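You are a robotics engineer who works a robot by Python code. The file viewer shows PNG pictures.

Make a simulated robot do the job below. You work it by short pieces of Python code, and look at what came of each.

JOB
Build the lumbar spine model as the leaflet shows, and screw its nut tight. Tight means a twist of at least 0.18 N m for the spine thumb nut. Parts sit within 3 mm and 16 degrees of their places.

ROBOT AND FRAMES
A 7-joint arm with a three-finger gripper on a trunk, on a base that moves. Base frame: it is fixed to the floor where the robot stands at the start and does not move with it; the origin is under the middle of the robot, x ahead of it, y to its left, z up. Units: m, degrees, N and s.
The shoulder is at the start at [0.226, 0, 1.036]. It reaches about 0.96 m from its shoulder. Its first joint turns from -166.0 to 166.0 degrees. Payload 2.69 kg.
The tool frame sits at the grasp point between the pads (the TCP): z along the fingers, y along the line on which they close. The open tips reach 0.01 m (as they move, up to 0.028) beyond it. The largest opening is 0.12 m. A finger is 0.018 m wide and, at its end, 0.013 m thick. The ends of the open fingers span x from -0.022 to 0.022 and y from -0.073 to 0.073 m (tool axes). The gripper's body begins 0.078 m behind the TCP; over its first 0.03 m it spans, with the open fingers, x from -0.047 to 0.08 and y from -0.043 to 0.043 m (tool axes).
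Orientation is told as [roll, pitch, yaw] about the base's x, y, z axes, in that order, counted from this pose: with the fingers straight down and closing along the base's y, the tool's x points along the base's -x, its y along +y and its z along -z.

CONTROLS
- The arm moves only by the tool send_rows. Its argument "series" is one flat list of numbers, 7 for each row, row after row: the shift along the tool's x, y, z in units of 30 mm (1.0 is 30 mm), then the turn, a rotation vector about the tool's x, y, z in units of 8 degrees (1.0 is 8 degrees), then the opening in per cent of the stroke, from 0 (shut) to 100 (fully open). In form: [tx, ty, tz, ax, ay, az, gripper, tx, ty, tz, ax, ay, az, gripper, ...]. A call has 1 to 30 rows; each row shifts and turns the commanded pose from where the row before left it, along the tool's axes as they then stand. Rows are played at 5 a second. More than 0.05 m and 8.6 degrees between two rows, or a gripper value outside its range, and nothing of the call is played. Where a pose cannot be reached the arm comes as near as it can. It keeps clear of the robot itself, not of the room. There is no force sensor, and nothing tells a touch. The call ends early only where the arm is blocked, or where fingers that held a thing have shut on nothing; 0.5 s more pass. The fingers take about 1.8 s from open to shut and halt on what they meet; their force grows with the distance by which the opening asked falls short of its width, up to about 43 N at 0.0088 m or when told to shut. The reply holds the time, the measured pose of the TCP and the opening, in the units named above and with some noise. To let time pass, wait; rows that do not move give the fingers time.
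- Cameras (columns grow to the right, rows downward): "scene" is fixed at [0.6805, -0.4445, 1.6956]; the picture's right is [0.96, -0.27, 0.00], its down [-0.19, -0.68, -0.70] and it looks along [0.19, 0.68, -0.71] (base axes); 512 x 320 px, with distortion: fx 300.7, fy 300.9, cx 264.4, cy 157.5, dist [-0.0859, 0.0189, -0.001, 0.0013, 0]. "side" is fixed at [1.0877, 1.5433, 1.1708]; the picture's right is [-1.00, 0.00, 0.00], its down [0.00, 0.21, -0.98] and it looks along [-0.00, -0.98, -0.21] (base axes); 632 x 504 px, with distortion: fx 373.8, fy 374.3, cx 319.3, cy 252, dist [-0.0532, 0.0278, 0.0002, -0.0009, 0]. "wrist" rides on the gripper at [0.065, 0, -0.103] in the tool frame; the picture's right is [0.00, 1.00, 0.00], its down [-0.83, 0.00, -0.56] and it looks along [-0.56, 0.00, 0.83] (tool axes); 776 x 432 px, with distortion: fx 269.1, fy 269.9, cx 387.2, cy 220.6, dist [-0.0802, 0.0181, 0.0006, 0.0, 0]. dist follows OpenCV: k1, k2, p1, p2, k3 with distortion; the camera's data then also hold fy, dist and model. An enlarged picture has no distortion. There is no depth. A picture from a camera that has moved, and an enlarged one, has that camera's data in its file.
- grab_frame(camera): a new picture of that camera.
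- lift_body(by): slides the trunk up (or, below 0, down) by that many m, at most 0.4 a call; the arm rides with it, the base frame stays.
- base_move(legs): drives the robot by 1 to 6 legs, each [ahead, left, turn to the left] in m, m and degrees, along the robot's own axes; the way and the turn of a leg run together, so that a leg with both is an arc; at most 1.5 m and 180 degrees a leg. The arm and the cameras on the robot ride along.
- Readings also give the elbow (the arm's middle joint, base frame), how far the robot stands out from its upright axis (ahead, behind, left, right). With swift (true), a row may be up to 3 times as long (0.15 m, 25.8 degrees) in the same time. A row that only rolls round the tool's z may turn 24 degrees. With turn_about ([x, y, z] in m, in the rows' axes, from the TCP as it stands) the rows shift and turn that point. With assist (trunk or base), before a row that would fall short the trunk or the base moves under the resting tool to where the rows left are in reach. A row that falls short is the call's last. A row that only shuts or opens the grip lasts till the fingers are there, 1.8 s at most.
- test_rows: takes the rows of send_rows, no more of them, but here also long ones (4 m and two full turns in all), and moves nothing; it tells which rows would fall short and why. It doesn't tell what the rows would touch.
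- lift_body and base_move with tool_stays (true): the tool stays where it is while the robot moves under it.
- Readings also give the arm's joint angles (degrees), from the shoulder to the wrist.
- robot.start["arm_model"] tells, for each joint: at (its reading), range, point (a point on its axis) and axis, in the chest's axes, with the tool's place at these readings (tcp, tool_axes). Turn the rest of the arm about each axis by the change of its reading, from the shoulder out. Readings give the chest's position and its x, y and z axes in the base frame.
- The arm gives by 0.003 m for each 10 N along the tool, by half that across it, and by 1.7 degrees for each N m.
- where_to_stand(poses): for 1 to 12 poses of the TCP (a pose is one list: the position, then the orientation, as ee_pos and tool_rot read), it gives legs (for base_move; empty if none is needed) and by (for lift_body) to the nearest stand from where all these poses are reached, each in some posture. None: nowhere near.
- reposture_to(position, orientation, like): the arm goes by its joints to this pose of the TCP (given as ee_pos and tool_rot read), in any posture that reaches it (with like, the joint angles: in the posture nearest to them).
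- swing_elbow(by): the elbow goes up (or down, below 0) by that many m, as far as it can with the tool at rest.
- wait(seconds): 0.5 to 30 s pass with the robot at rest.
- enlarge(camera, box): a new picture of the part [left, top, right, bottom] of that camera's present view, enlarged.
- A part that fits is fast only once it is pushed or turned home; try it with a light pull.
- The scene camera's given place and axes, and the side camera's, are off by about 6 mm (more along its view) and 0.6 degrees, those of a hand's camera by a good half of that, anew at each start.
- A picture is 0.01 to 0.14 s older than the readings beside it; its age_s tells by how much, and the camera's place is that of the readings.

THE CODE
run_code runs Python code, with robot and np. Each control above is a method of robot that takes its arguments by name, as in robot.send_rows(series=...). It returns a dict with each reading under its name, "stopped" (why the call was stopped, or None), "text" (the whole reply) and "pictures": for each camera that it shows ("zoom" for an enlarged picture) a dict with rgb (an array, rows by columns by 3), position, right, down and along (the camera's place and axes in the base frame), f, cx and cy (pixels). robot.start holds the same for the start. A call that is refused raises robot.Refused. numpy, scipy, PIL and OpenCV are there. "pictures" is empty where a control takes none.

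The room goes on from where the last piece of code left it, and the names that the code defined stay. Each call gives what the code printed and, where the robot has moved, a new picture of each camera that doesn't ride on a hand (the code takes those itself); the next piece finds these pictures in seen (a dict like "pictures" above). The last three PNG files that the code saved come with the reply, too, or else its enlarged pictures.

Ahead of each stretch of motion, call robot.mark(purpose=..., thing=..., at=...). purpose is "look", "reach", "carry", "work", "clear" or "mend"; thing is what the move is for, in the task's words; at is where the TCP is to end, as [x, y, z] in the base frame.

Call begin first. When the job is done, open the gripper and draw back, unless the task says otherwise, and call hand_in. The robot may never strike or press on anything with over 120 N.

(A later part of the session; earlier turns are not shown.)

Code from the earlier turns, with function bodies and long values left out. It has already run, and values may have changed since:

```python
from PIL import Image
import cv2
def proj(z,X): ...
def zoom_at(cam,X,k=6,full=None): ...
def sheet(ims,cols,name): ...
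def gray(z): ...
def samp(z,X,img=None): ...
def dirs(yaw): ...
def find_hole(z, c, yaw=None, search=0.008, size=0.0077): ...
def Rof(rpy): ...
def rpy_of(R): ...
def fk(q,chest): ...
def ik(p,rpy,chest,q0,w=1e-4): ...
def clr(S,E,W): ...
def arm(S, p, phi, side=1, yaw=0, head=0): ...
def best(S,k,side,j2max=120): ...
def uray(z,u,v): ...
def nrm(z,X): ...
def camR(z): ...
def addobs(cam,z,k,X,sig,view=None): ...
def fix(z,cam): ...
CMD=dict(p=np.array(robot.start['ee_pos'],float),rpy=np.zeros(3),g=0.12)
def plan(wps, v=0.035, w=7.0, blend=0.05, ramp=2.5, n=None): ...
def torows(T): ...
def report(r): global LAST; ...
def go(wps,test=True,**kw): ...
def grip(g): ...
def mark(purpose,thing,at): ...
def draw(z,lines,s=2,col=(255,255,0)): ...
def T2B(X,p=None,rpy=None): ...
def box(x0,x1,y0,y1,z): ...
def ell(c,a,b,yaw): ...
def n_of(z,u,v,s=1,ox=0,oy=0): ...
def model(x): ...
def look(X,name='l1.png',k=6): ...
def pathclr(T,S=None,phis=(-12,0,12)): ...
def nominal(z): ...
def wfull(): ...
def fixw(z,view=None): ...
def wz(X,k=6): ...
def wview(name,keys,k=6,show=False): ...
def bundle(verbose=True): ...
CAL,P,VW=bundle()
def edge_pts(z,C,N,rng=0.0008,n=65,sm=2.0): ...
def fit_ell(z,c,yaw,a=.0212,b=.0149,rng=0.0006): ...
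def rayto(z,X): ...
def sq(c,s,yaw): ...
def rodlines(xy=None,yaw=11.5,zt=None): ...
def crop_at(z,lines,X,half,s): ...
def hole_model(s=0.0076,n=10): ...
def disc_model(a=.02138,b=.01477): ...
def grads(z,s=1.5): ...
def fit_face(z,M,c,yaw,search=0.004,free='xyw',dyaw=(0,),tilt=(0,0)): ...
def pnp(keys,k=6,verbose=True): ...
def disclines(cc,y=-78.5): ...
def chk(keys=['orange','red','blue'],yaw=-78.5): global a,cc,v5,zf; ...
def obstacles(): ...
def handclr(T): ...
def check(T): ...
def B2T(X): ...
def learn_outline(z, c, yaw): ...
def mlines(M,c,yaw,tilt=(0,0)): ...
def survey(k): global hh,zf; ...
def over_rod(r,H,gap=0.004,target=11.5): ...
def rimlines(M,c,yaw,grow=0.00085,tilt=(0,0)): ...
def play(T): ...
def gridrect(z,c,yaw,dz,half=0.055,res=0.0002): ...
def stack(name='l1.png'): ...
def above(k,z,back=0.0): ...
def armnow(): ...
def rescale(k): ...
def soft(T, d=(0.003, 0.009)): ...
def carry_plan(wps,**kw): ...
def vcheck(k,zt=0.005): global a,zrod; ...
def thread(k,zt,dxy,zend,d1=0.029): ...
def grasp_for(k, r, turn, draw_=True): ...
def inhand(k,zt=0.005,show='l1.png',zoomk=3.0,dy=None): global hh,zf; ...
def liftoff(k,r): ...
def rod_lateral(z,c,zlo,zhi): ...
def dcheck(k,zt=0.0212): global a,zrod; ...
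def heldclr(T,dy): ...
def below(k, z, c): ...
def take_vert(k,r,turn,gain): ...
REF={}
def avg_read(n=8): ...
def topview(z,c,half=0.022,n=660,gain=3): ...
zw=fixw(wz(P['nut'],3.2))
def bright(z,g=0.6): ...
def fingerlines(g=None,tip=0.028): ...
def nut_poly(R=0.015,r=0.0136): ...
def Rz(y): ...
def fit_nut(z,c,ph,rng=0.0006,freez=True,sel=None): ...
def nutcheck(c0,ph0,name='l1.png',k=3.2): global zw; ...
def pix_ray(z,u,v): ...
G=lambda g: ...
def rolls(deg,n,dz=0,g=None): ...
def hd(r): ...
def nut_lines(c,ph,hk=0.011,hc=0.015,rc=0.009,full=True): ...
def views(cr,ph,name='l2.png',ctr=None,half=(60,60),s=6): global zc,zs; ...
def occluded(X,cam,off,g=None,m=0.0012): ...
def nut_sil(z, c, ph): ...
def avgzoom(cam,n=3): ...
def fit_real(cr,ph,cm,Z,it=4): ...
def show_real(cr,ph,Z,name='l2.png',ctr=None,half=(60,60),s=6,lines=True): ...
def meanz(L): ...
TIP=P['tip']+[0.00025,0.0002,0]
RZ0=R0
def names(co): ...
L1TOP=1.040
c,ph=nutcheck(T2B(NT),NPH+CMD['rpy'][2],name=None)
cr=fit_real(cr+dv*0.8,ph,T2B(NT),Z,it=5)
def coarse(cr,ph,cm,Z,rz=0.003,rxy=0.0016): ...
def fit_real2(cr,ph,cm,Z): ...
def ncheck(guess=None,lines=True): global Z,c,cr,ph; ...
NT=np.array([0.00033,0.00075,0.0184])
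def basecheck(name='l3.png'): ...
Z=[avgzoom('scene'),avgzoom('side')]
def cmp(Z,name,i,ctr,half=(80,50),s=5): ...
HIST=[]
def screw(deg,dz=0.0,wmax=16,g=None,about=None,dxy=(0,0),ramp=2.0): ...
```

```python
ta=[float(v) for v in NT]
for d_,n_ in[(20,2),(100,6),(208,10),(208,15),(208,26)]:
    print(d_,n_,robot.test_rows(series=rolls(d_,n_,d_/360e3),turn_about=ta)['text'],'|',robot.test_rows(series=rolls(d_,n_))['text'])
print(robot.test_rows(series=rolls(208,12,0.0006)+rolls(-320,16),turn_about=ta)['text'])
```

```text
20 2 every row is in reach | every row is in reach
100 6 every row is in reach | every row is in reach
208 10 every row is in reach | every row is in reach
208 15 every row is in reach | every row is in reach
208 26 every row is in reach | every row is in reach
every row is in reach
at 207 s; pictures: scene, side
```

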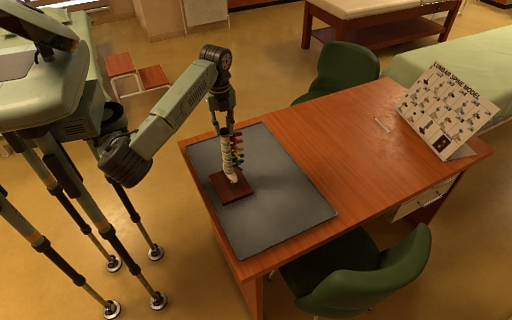

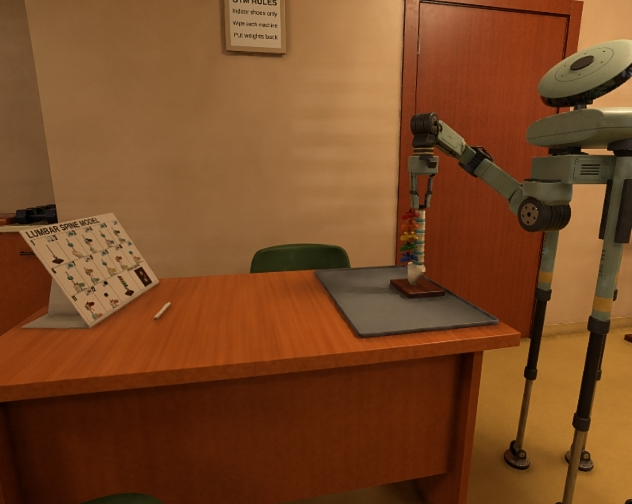

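```python
screw(205,0.00055,wmax=16)
ncheck(cr-[0,0,0.0006]);basecheck()
```

```text
t 210.8 stop None pos [0.7584, 0.3261, 1.0747] err mm [-3.9  0.1  2.8] rot [-0.1, 0.4, 70.5] cmd [   0.    0. -289.] open 0.0288 
  q [76.9, 115.4, -62.5, 111.6, -55.6, 103.7, 154.6] elbow [0.4962, 0.1022, 1.2098] chest [0.2921, 0.4065, 1.0379]
yaw lag -0.5 [0.0, -330.0]
nut in tool [ 0.37  0.74 18.45] phase rel 11.63 err 0.044
real nut: off rod mm [-0.33 -0.16] gap to L1 3.09 n [130, 157] real-model [-3.1  0.1  4.5]
at 211 s; pictures: scene, side, l2.png, l3.png
```

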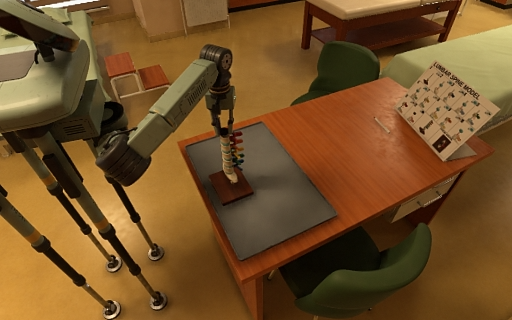

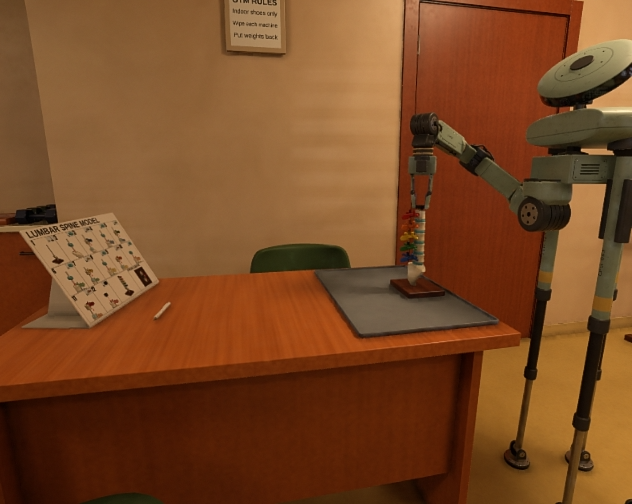

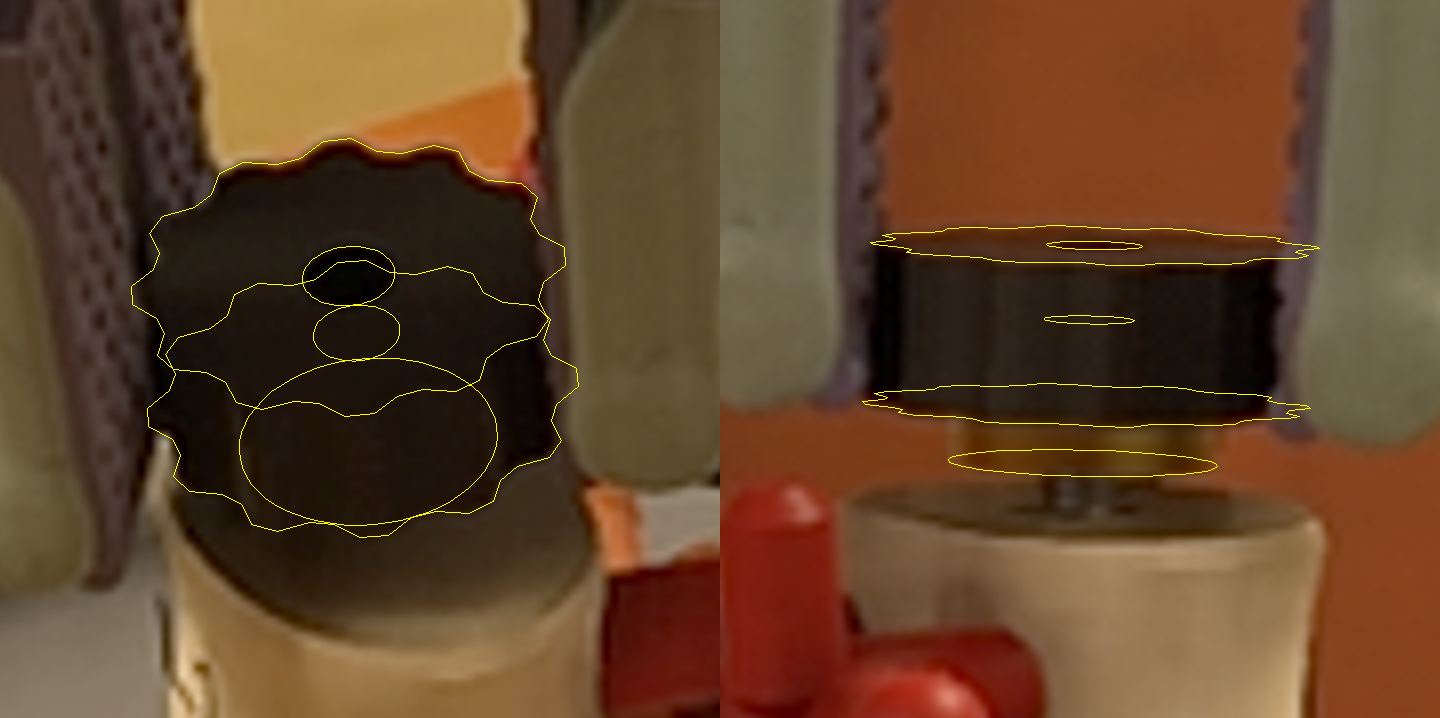

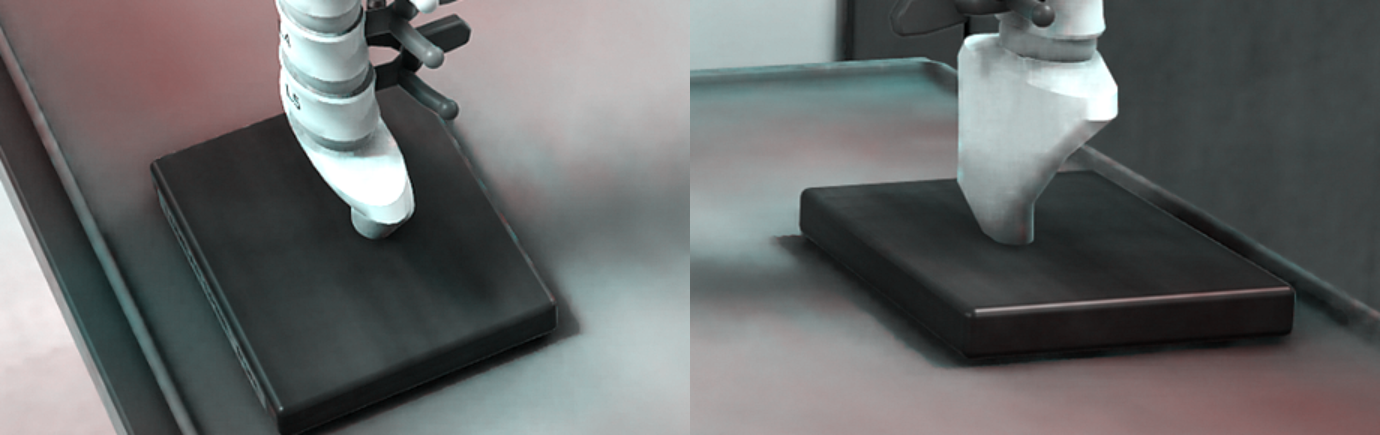

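```python
def windback(deg,up,g=0.040,wmax=23):
    N=1;ramp=1.5
    while True:
        i=np.arange(N);sp=np.minimum(1,np.minimum((i+1)/(ramp+.5),(N-i)/(ramp+.5)))
        if sp.sum()*wmax>=deg: break
        N+=1
    gp=float(g/0.12*100);rows=[0,0,0,0,0,0,gp];pt=T2B(NT)
    for j,q in enumerate(sp/sp.sum()): rows+=[0,0,float(-up/2/0.03) if j<2 else 0,0,0,float(-deg*q/8),gp]
    ta=[float(v) for v in NT]
    t=robot.test_rows(series=rows,turn_about=ta)['text'];assert t.startswith('every row'),t
    r=robot.send_rows(series=rows,turn_about=ta)
    CMD['rpy']=CMD['rpy']+[0,0,deg];CMD['p']=pt+[0,0,up]-Rof(CMD['rpy'])@NT;CMD['g']=g
    report(r);e=(r['tool_rot'][2]-CMD['rpy'][2]+180)%360-180;HIST.append((round(CMD['rpy'][2],1),round(e,2),round(g,4)));print('yaw lag',round(e,2))
    if r['stopped']: print(r['text']);raise RuntimeError('stopped')
ph_world=ph
windback(318,0.002)
NPH=ph_world-CMD['rpy'][2]
ncheck(cr)
draw(bright(zw),nut_lines(c,ph,full=False),2).save('l1.png')
```

```text
t 214.6 stop None pos [0.7576, 0.3274, 1.0775] err mm [-4.5  2.   3.6] rot [-0.1, 0.0, 29.0] cmd [ 0.  0. 29.] open 0.0395 
  q [71.7, 107.2, -57.3, 111.2, -60.2, 111.9, -158.5] elbow [0.5276, 0.0944, 1.1625] chest [0.2921, 0.4068, 1.0374]
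yaw lag -0.0
nut in tool [-5.35  0.32 26.92] phase rel -5.79 err 0.202
real nut: off rod mm [-0.35 -0.09] gap to L1 3.05 n [139, 120] real-model [-3.2  0.1  2.5]
at 215 s; pictures: scene, side, l2.png, l1.png
```

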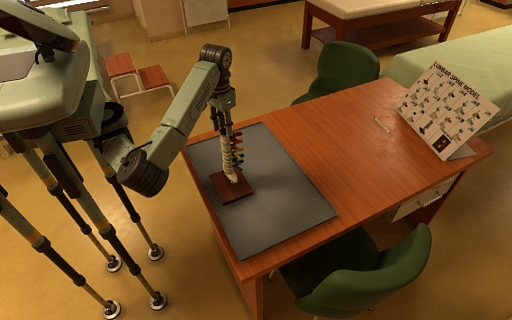

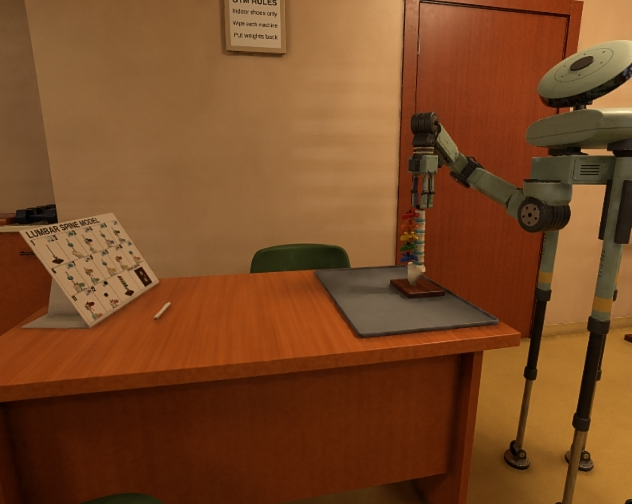

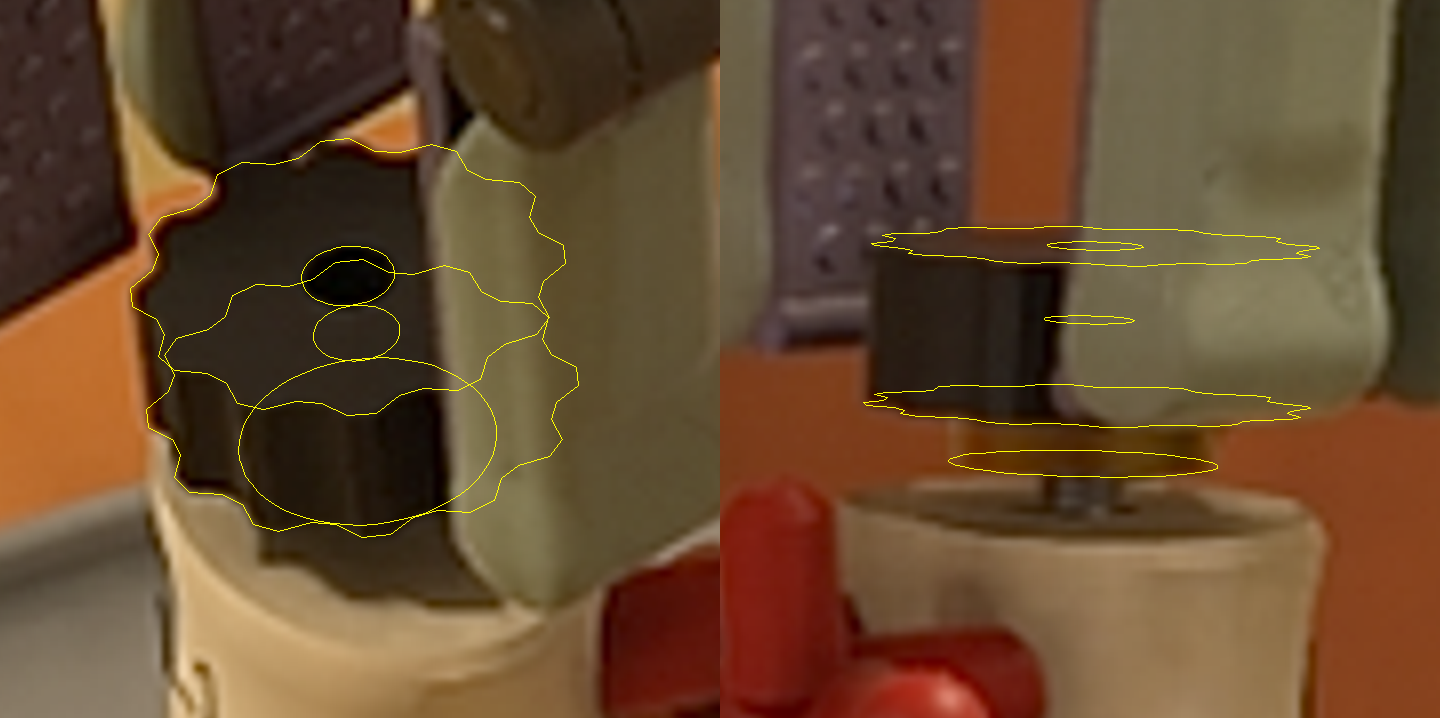

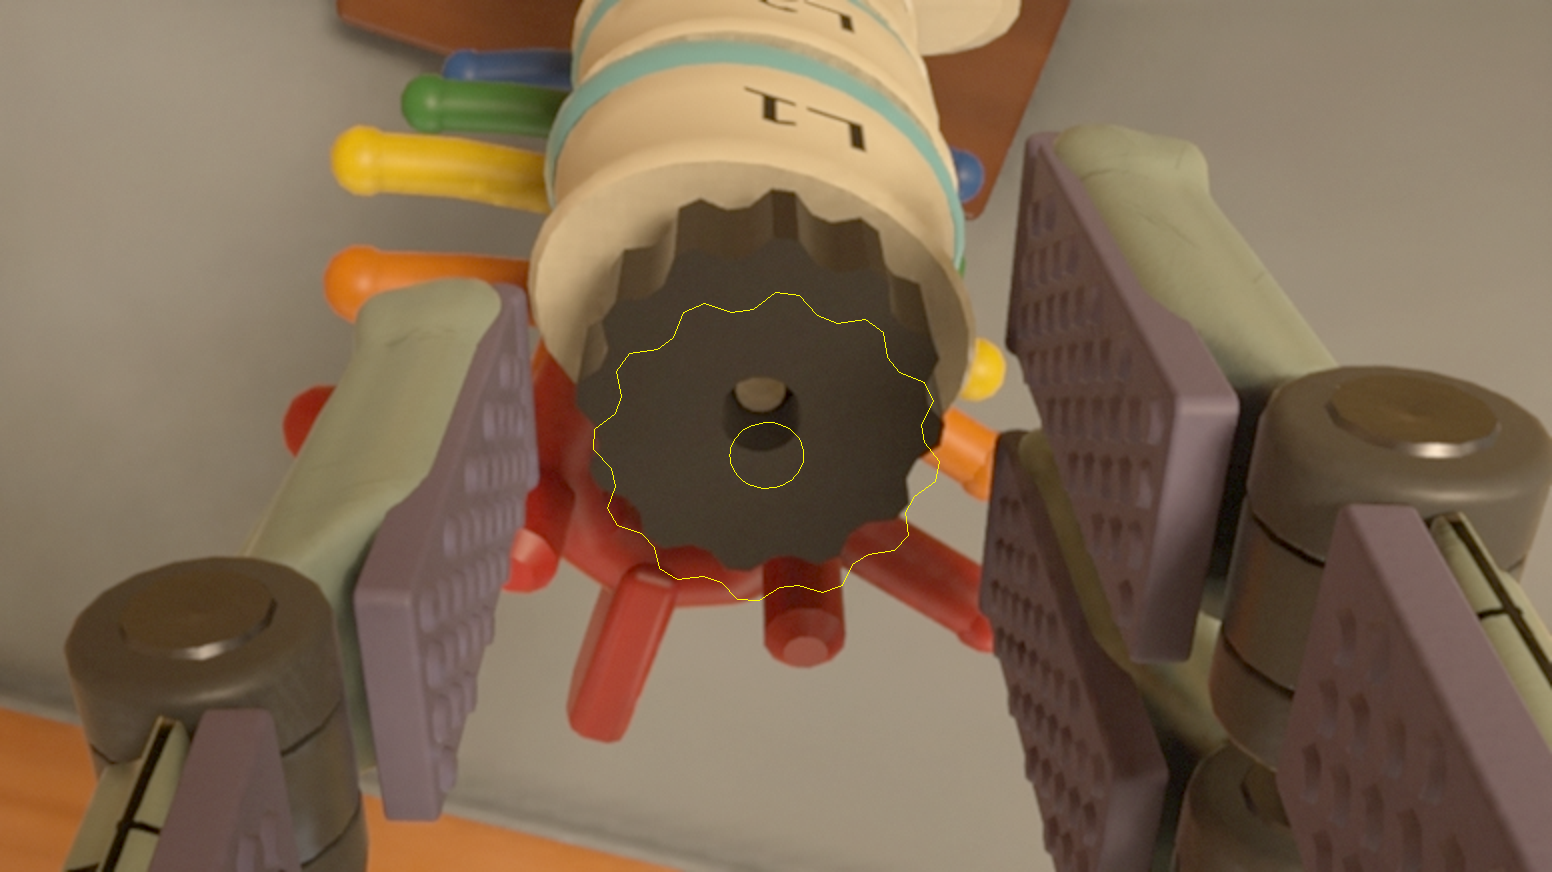

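```python
def nutcheck(c0,ph0,name='l1.png',k=3.2,dph=(0,)):
    global zw
    zw=meanz([fixw(wz(c0,k)) for _ in range(2)]);z=zw
    Q=nut_poly();A,B=Q[:-1],Q[1:];C0=np.concatenate([A+(B-A)*t for t in(0.3,0.7)]);D=np.tile(B-A,(2,1));N0=np.c_[D[:,1],-D[:,0],0*D[:,0]];N0/=np.linalg.norm(N0,axis=1)[:,None]
    gs=np.arange(-.005,.00501,.0002);DD=np.array([[i,j,0] for i in gs for j in gs]);im=np.log(z['rgb'][...,0].astype(float)+15);best=None
    for dp in dph:
        C=c0+C0@Rz(ph0+dp).T;N=N0@Rz(ph0+dp).T;far=((C-z['position'])*N).sum(1)>0
        C=C-np.outer(~far,[0,0,.011])
        X=C[None]+DD[:,None]
        sc=np.clip(samp(z,X+N*.0003,im)-samp(z,X-N*.0003,im),-.2,.5).sum(1)
        if best is None or sc.max()>best[0]: best=(sc.max(),c0+DD[sc.argmax()],ph0+dp)
    c,ph=best[1:]
    for rng in(0.0006,0.0005): c,ph,e=fit_nut(zw,c,ph,rng=rng,freez=True)
    print('nut in tool',(B2T(c)*1000).round(2),'phase rel',round((ph-CMD['rpy'][2]+15)%30-15,2),'err',round(e,3))
    if name: draw(bright(zw),nut_lines(c,ph,full=False),2).save(name)
    return c,ph
c,ph=nutcheck(T2B(NT+[0,0,.002]),ph_world)
```

```text
nut in tool [ 1.82 -0.39 20.48] phase rel -6.8 err 0.037
at 215 s; pictures: l1.png
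```

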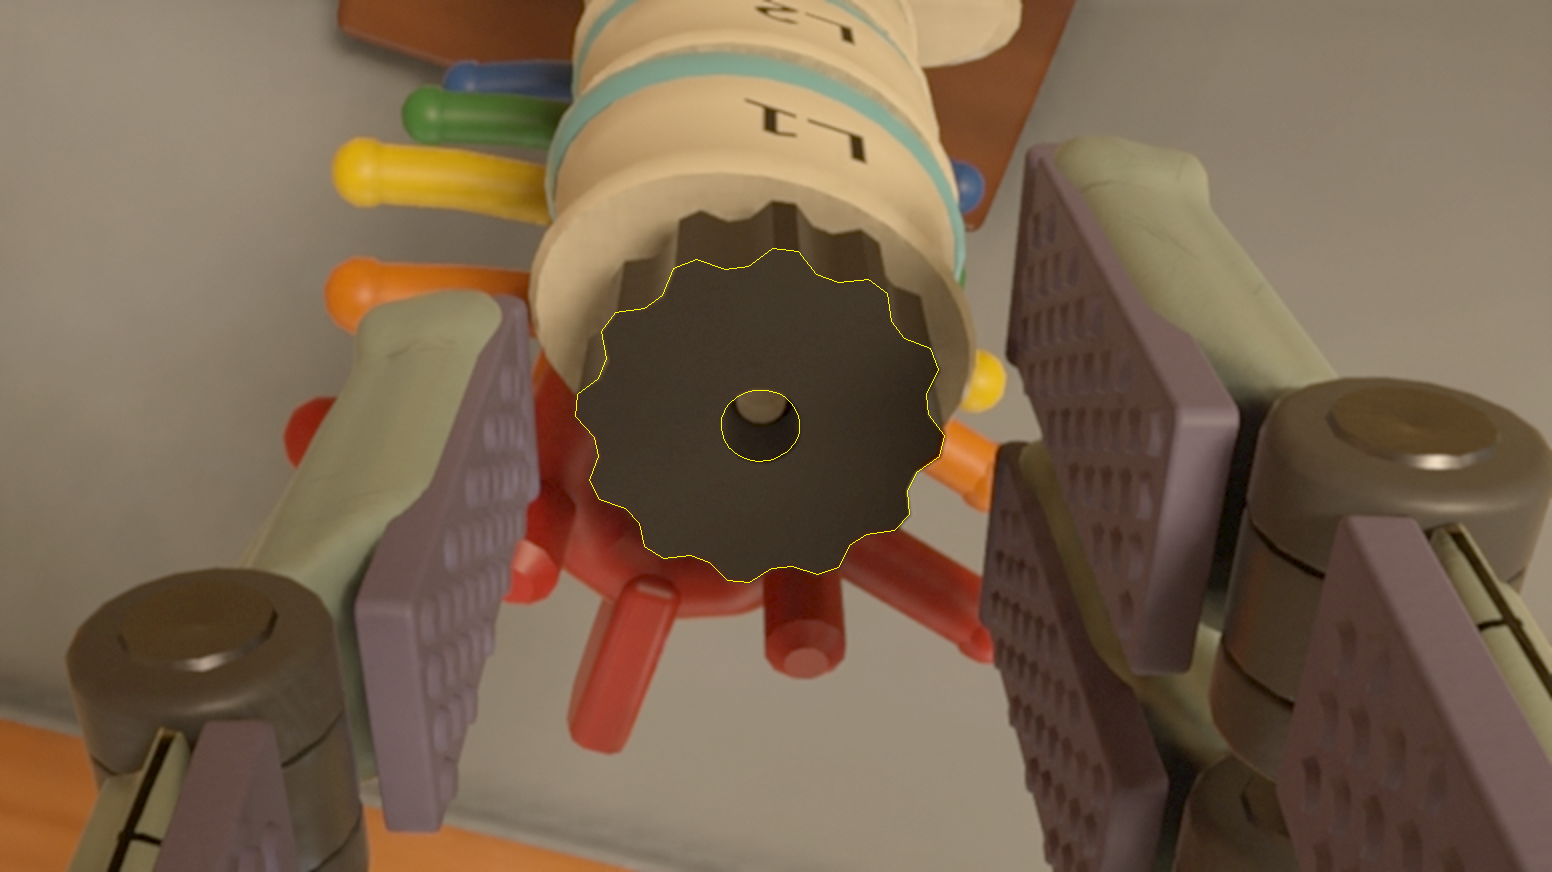

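```python
def regrip(dxy,dz=0.0):
    global NT,NPH,c,ph
    p=CMD['p']+np.r_[dxy,dz];zt_=B2T(c)[2]+dz
    rows=[np.r_[p,CMD['rpy'],0.018]]
    if np.linalg.norm(p-CMD['p'])>1e-5: rows=[np.r_[p,CMD['rpy'],0.036]]+rows
    play(np.array(rows))
    c,ph=nutcheck(T2B([0.0005,0.00075,zt_]),ph,name=None);NT=B2T(c);NPH=ph-CMD['rpy'][2]
regrip([-0.0004,-0.0008])
ncheck(cr);basecheck()
```

```text
t 216.0 stop None pos [0.7599, 0.3263, 1.0772] err mm [-1.8  1.7  3.3] rot [-0.2, 0.0, 29.0] cmd [ 0.  0. 29.] open 0.0294 
  q [72.1, 107.7, -57.7, 111.3, -60.1, 111.3, -158.9] elbow [0.5239, 0.0922, 1.1674] chest [0.2908, 0.4065, 1.0384]
nut in tool [ 1.7   0.39 21.22] phase rel -6.81 err 0.043
nut in tool [ 1.68  0.35 21.24] phase rel -6.69 err 0.039
real nut: off rod mm [-0.37 -0.15] gap to L1 3.04 n [95, 139] real-model [-1.8  1.9  5.3]
at 216 s; pictures: scene, side, l2.png, l3.png
```

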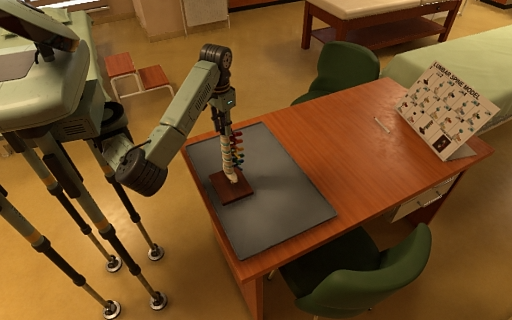

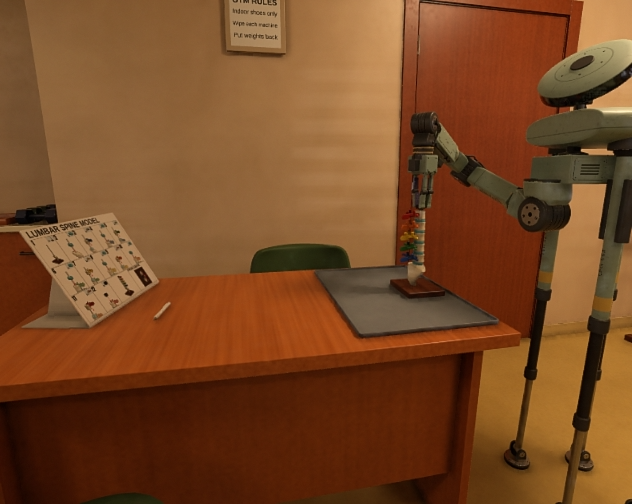

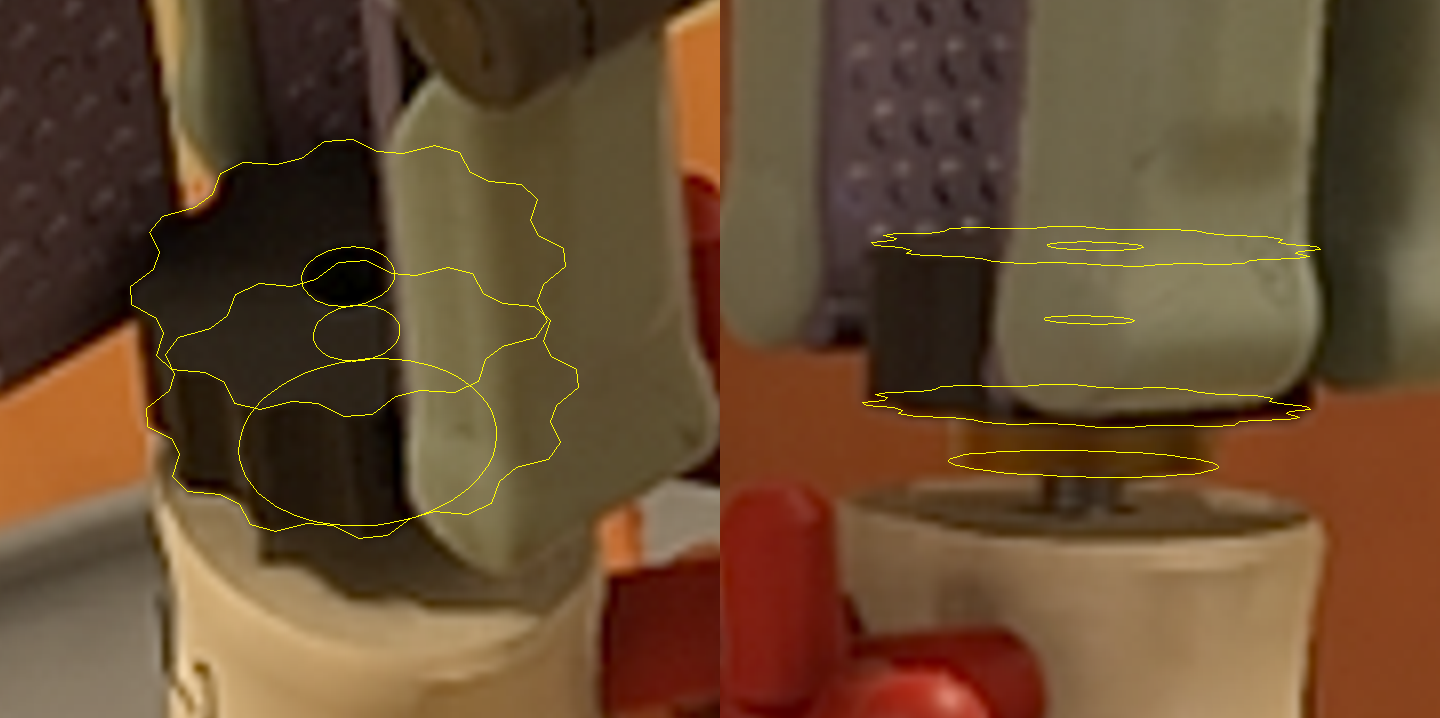

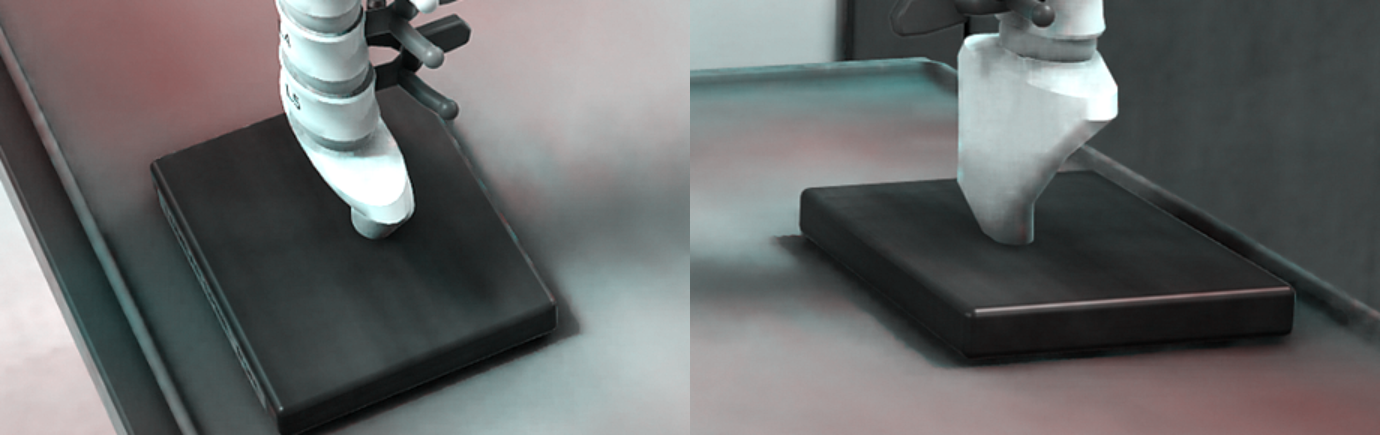

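```python
screw(320,0.0005,wmax=16,dxy=(0.0006,0.0009))
ncheck(cr-[0,0,0.0009]);basecheck()
```

```text
t 220.8 stop None pos [0.7573, 0.3273, 1.0778] err mm [-4.3  0.8  4.4] rot [-0.1, 0.1, 68.6] cmd [   0.    0. -291.] open 0.0294 
  q [77.4, 115.9, -62.3, 111.6, -55.1, 103.3, 156.4] elbow [0.4929, 0.1065, 1.2104] chest [0.2909, 0.4065, 1.0385]
yaw lag -0.4 [0.0, -330.0]
nut in tool [ 1.64  0.37 21.18] phase rel -6.66 err 0.044
real nut: off rod mm [-0.63  2.52] gap to L1 -0.06 n [134, 126] real-model [-2.6  3.6  2.7]
at 221 s; pictures: scene, side, l2.png, l3.png
```

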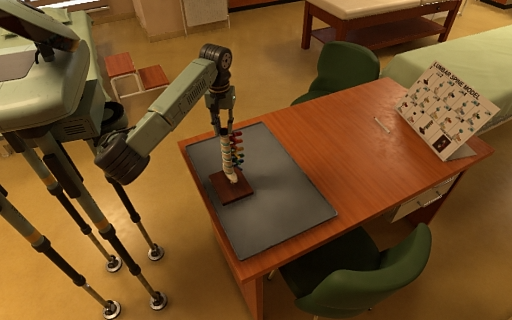

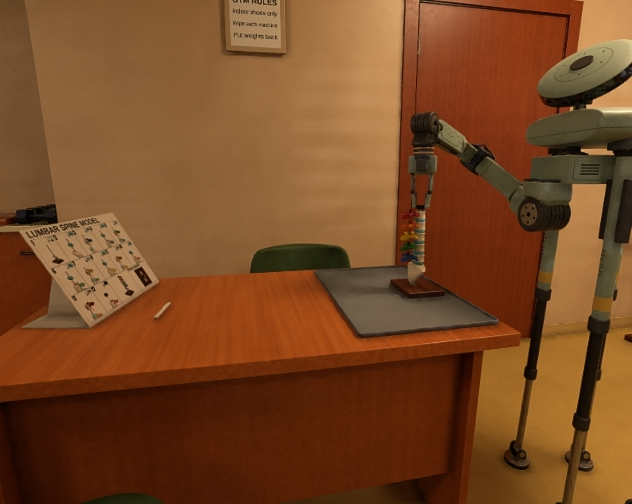

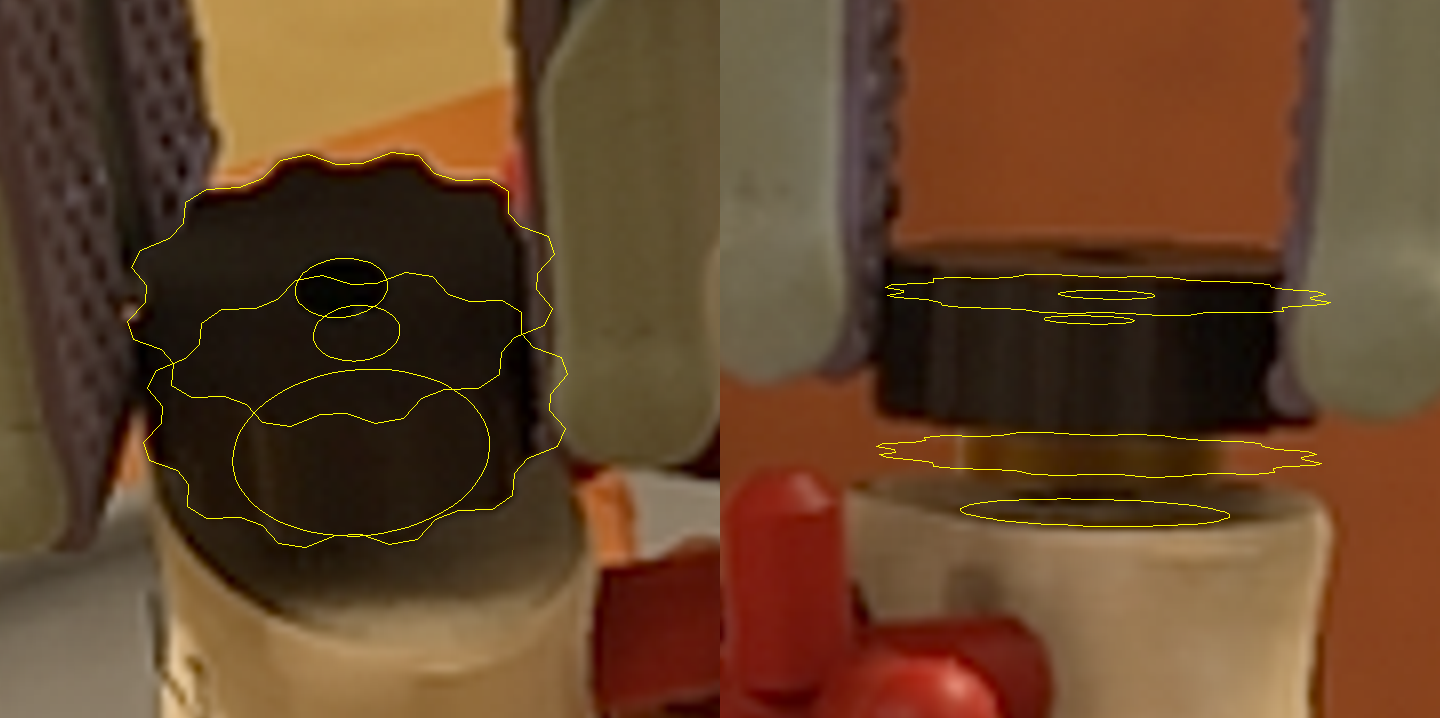

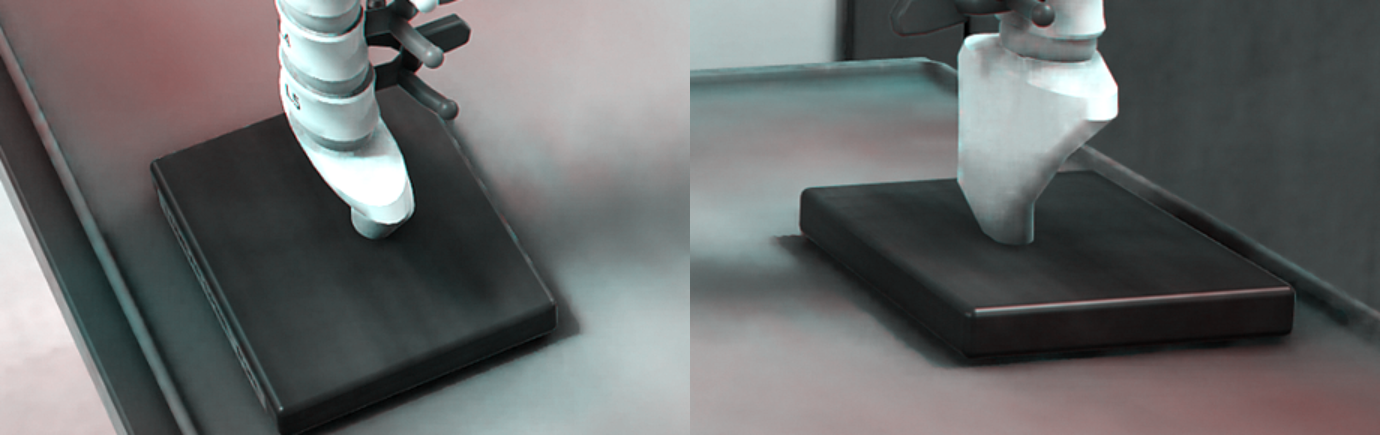

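```python
coarse.__defaults__=(0.0009,0.0012)
cr=fit_real2(np.r_[TIP[:2]+[-0.0006,-0.0003],L1TOP+0.015+0.0024],ph,T2B(NT),Z);show_real(cr,ph,Z,half=(45,45),s=8,ctr=TIP-[0,0,.003])
def diffview(name='l1.png'):
    out=[]
    for z,r in zip(Z,RZ0):
        a=z['rgb'].astype(float);b=r['rgb'].astype(float)
        u,v=proj(z,TIP)[0].astype(int);sl=np.s_[v-25:v+150,u-130:u+130] if len(out)==0 else np.s_[v-25:v+245,u-150:u+60]
        im=np.stack([a[...,0],b[...,0],b[...,0]],-1)[sl];im=np.clip(im*1.3,0,255).astype(np.uint8);out.append(cv2.resize(im,(int(im.shape[1]*900/im.shape[0]),900),interpolation=cv2.INTER_CUBIC))
    Image.fromarray(np.hstack([out[0][:,450:],out[1]])).save(name)
diffview()
```

```text
real nut: off rod mm [-0.94 -0.3 ] gap to L1 2.29 n [135, 182] real-model [-2.9  0.8  5.1]
at 221 s; pictures: l2.png, l1.png
```

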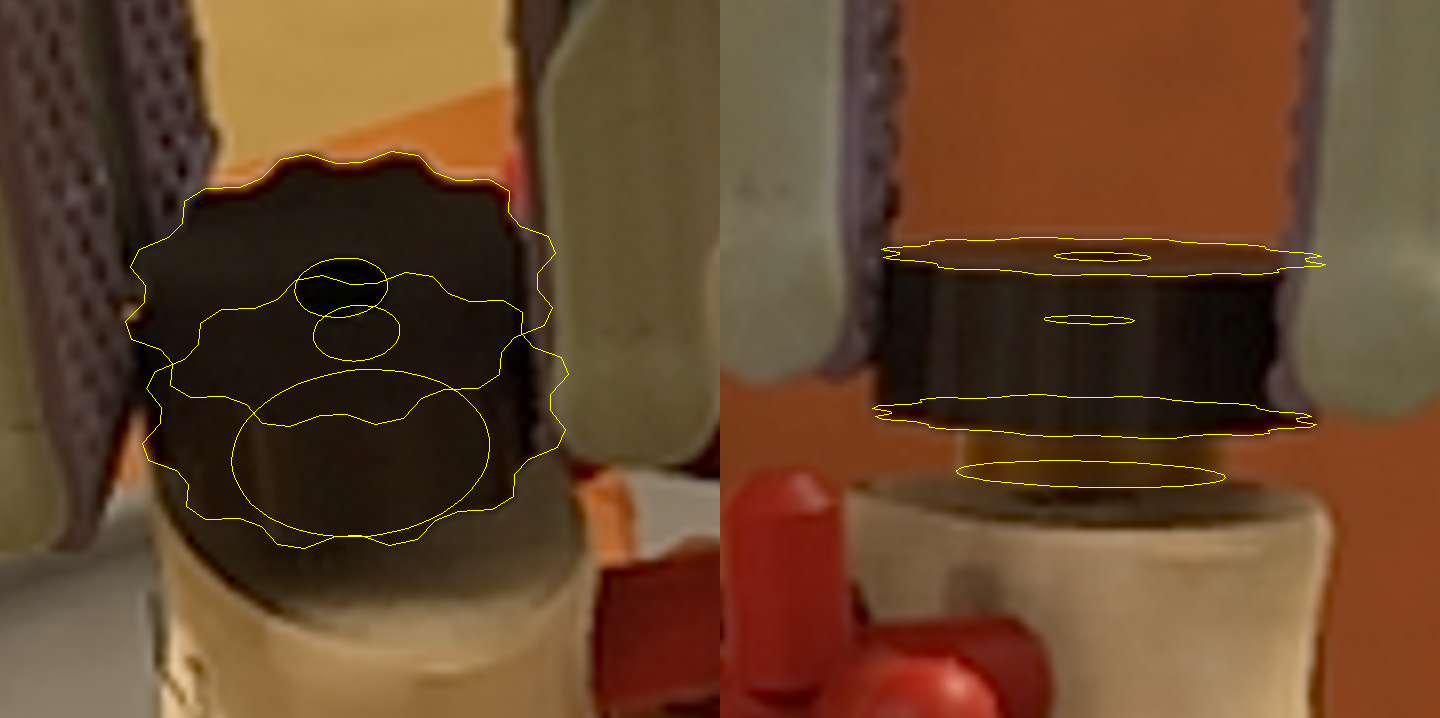

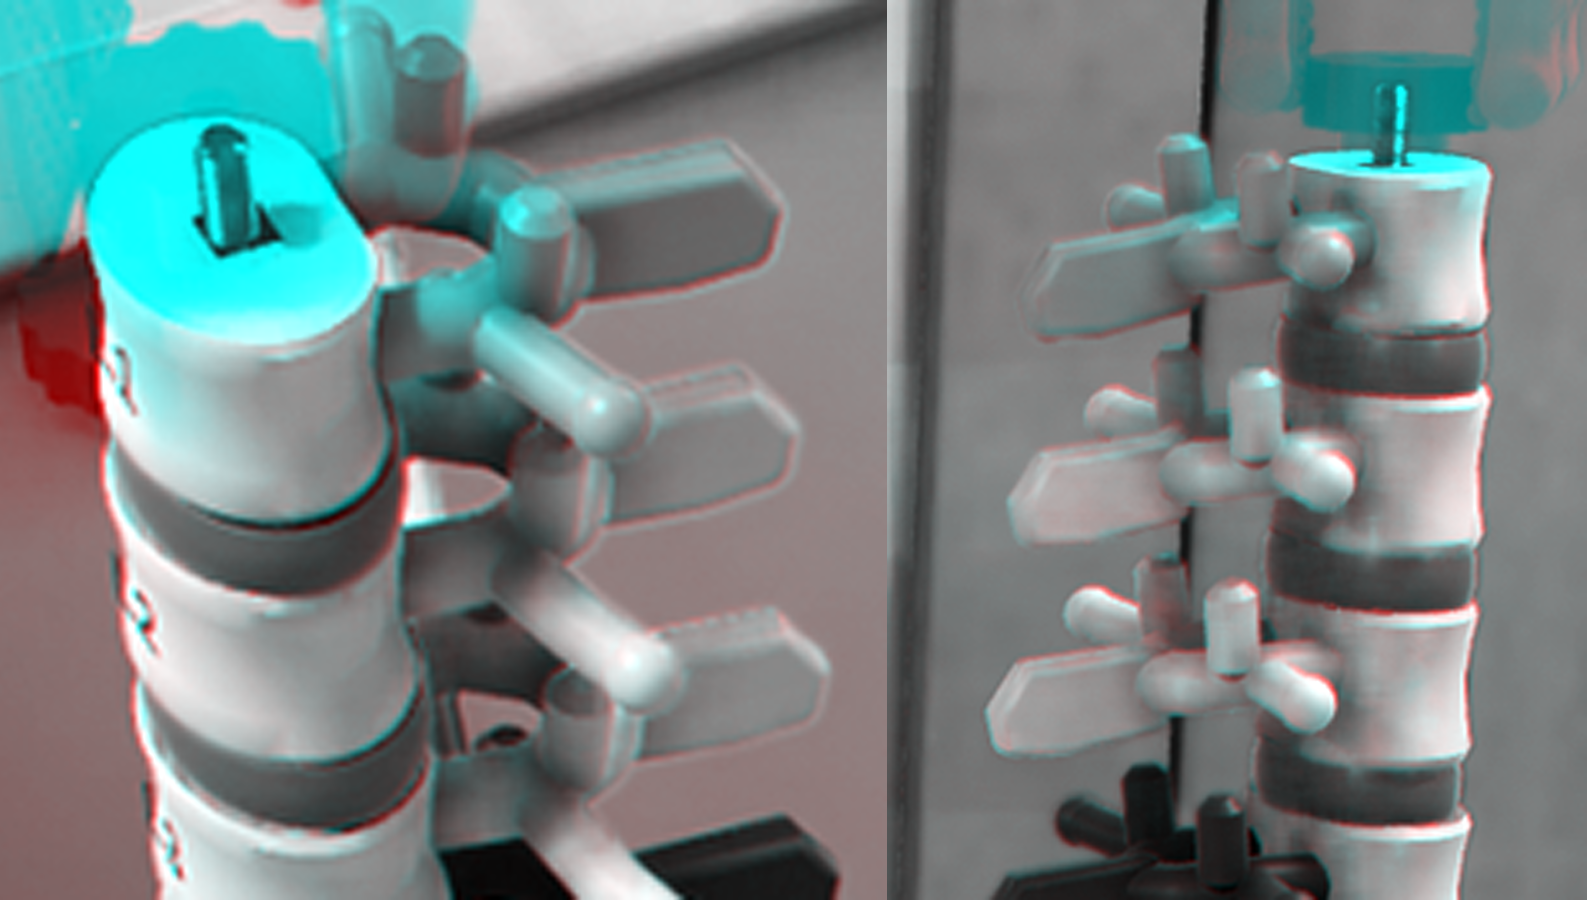

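```python
NG=np.array([0.0003,0.00075,0.020])
def windback(deg,gap,ng=None,g=0.040,wmax=23,rm=(-0.0023,0.0018,0.0048),nutxy=None):
    global NT,NPH,c,ph
    ng=NG if ng is None else np.array(ng);N=1;ramp=1.5
    while True:
        i=np.arange(N);sp=np.minimum(1,np.minimum((i+1)/(ramp+.5),(N-i)/(ramp+.5)))
        if sp.sum()*wmax>=deg: break
        N+=1
    nutxy=TIP[:2]+[-0.00035,-0.0001] if nutxy is None else nutxy
    gp=float(g/0.12*100);rows=[0,0,0,0,0,0,gp];pt=T2B(ng);tg=np.r_[nutxy,L1TOP+0.015+gap]-rm;yaw=CMD['rpy'][2]
    print('shift mm',((tg-pt)*1000).round(2));assert np.linalg.norm(tg-pt)<0.005
    for q in sp/sp.sum():
        rows+=[float(v) for v in Rof([0,0,yaw]).T@(tg-pt)*q/0.03]+[0,0,float(-deg*q/8),gp];yaw+=deg*q
    ta=[float(v) for v in ng]
    t=robot.test_rows(series=rows,turn_about=ta)['text'];assert t.startswith('every row'),t
    r=robot.send_rows(series=rows,turn_about=ta)
    CMD['rpy']=np.array([0,0,yaw]);CMD['p']=tg-Rof(CMD['rpy'])@ng;CMD['g']=g
    report(r);e=(r['tool_rot'][2]-CMD['rpy'][2]+180)%360-180;HIST.append((round(CMD['rpy'][2],1),round(e,2),round(g,4)));print('yaw lag',round(e,2))
    if r['stopped']: print(r['text']);raise RuntimeError('stopped')
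    c,ph=nutcheck(T2B(ng),ph);NT=B2T(c);NPH=ph-CMD['rpy'][2]
windback(320,0.00215)
ncheck(np.r_[TIP[:2]+[-0.00035,-0.0001],L1TOP+0.015+0.00215])
```

```text
shift mm [-0.2  -2.23 -1.1 ]
t 225.5 stop None pos [0.758, 0.3249, 1.0748] err mm [-3.2  1.2  2.4] rot [-0.2, 0.1, 28.9] cmd [ 0.  0. 29.] open 0.0399 
  q [72.3, 107.1, -57.7, 111.7, -60.3, 111.6, -158.7] elbow [0.5209, 0.0932, 1.1622] chest [0.2908, 0.4065, 1.038]
yaw lag -0.1
nut in tool [-0.28  0.8  18.83] phase rel 3.04 err 0.04
nut in tool [-0.35  0.8  18.93] phase rel 3.01 err 0.03
real nut: off rod mm [-0.15  0.98] gap to L1 1.09 n [121, 73] real-model [-2.6  2.6  2.6]
at 226 s; pictures: scene, side, l1.png, l2.png
```

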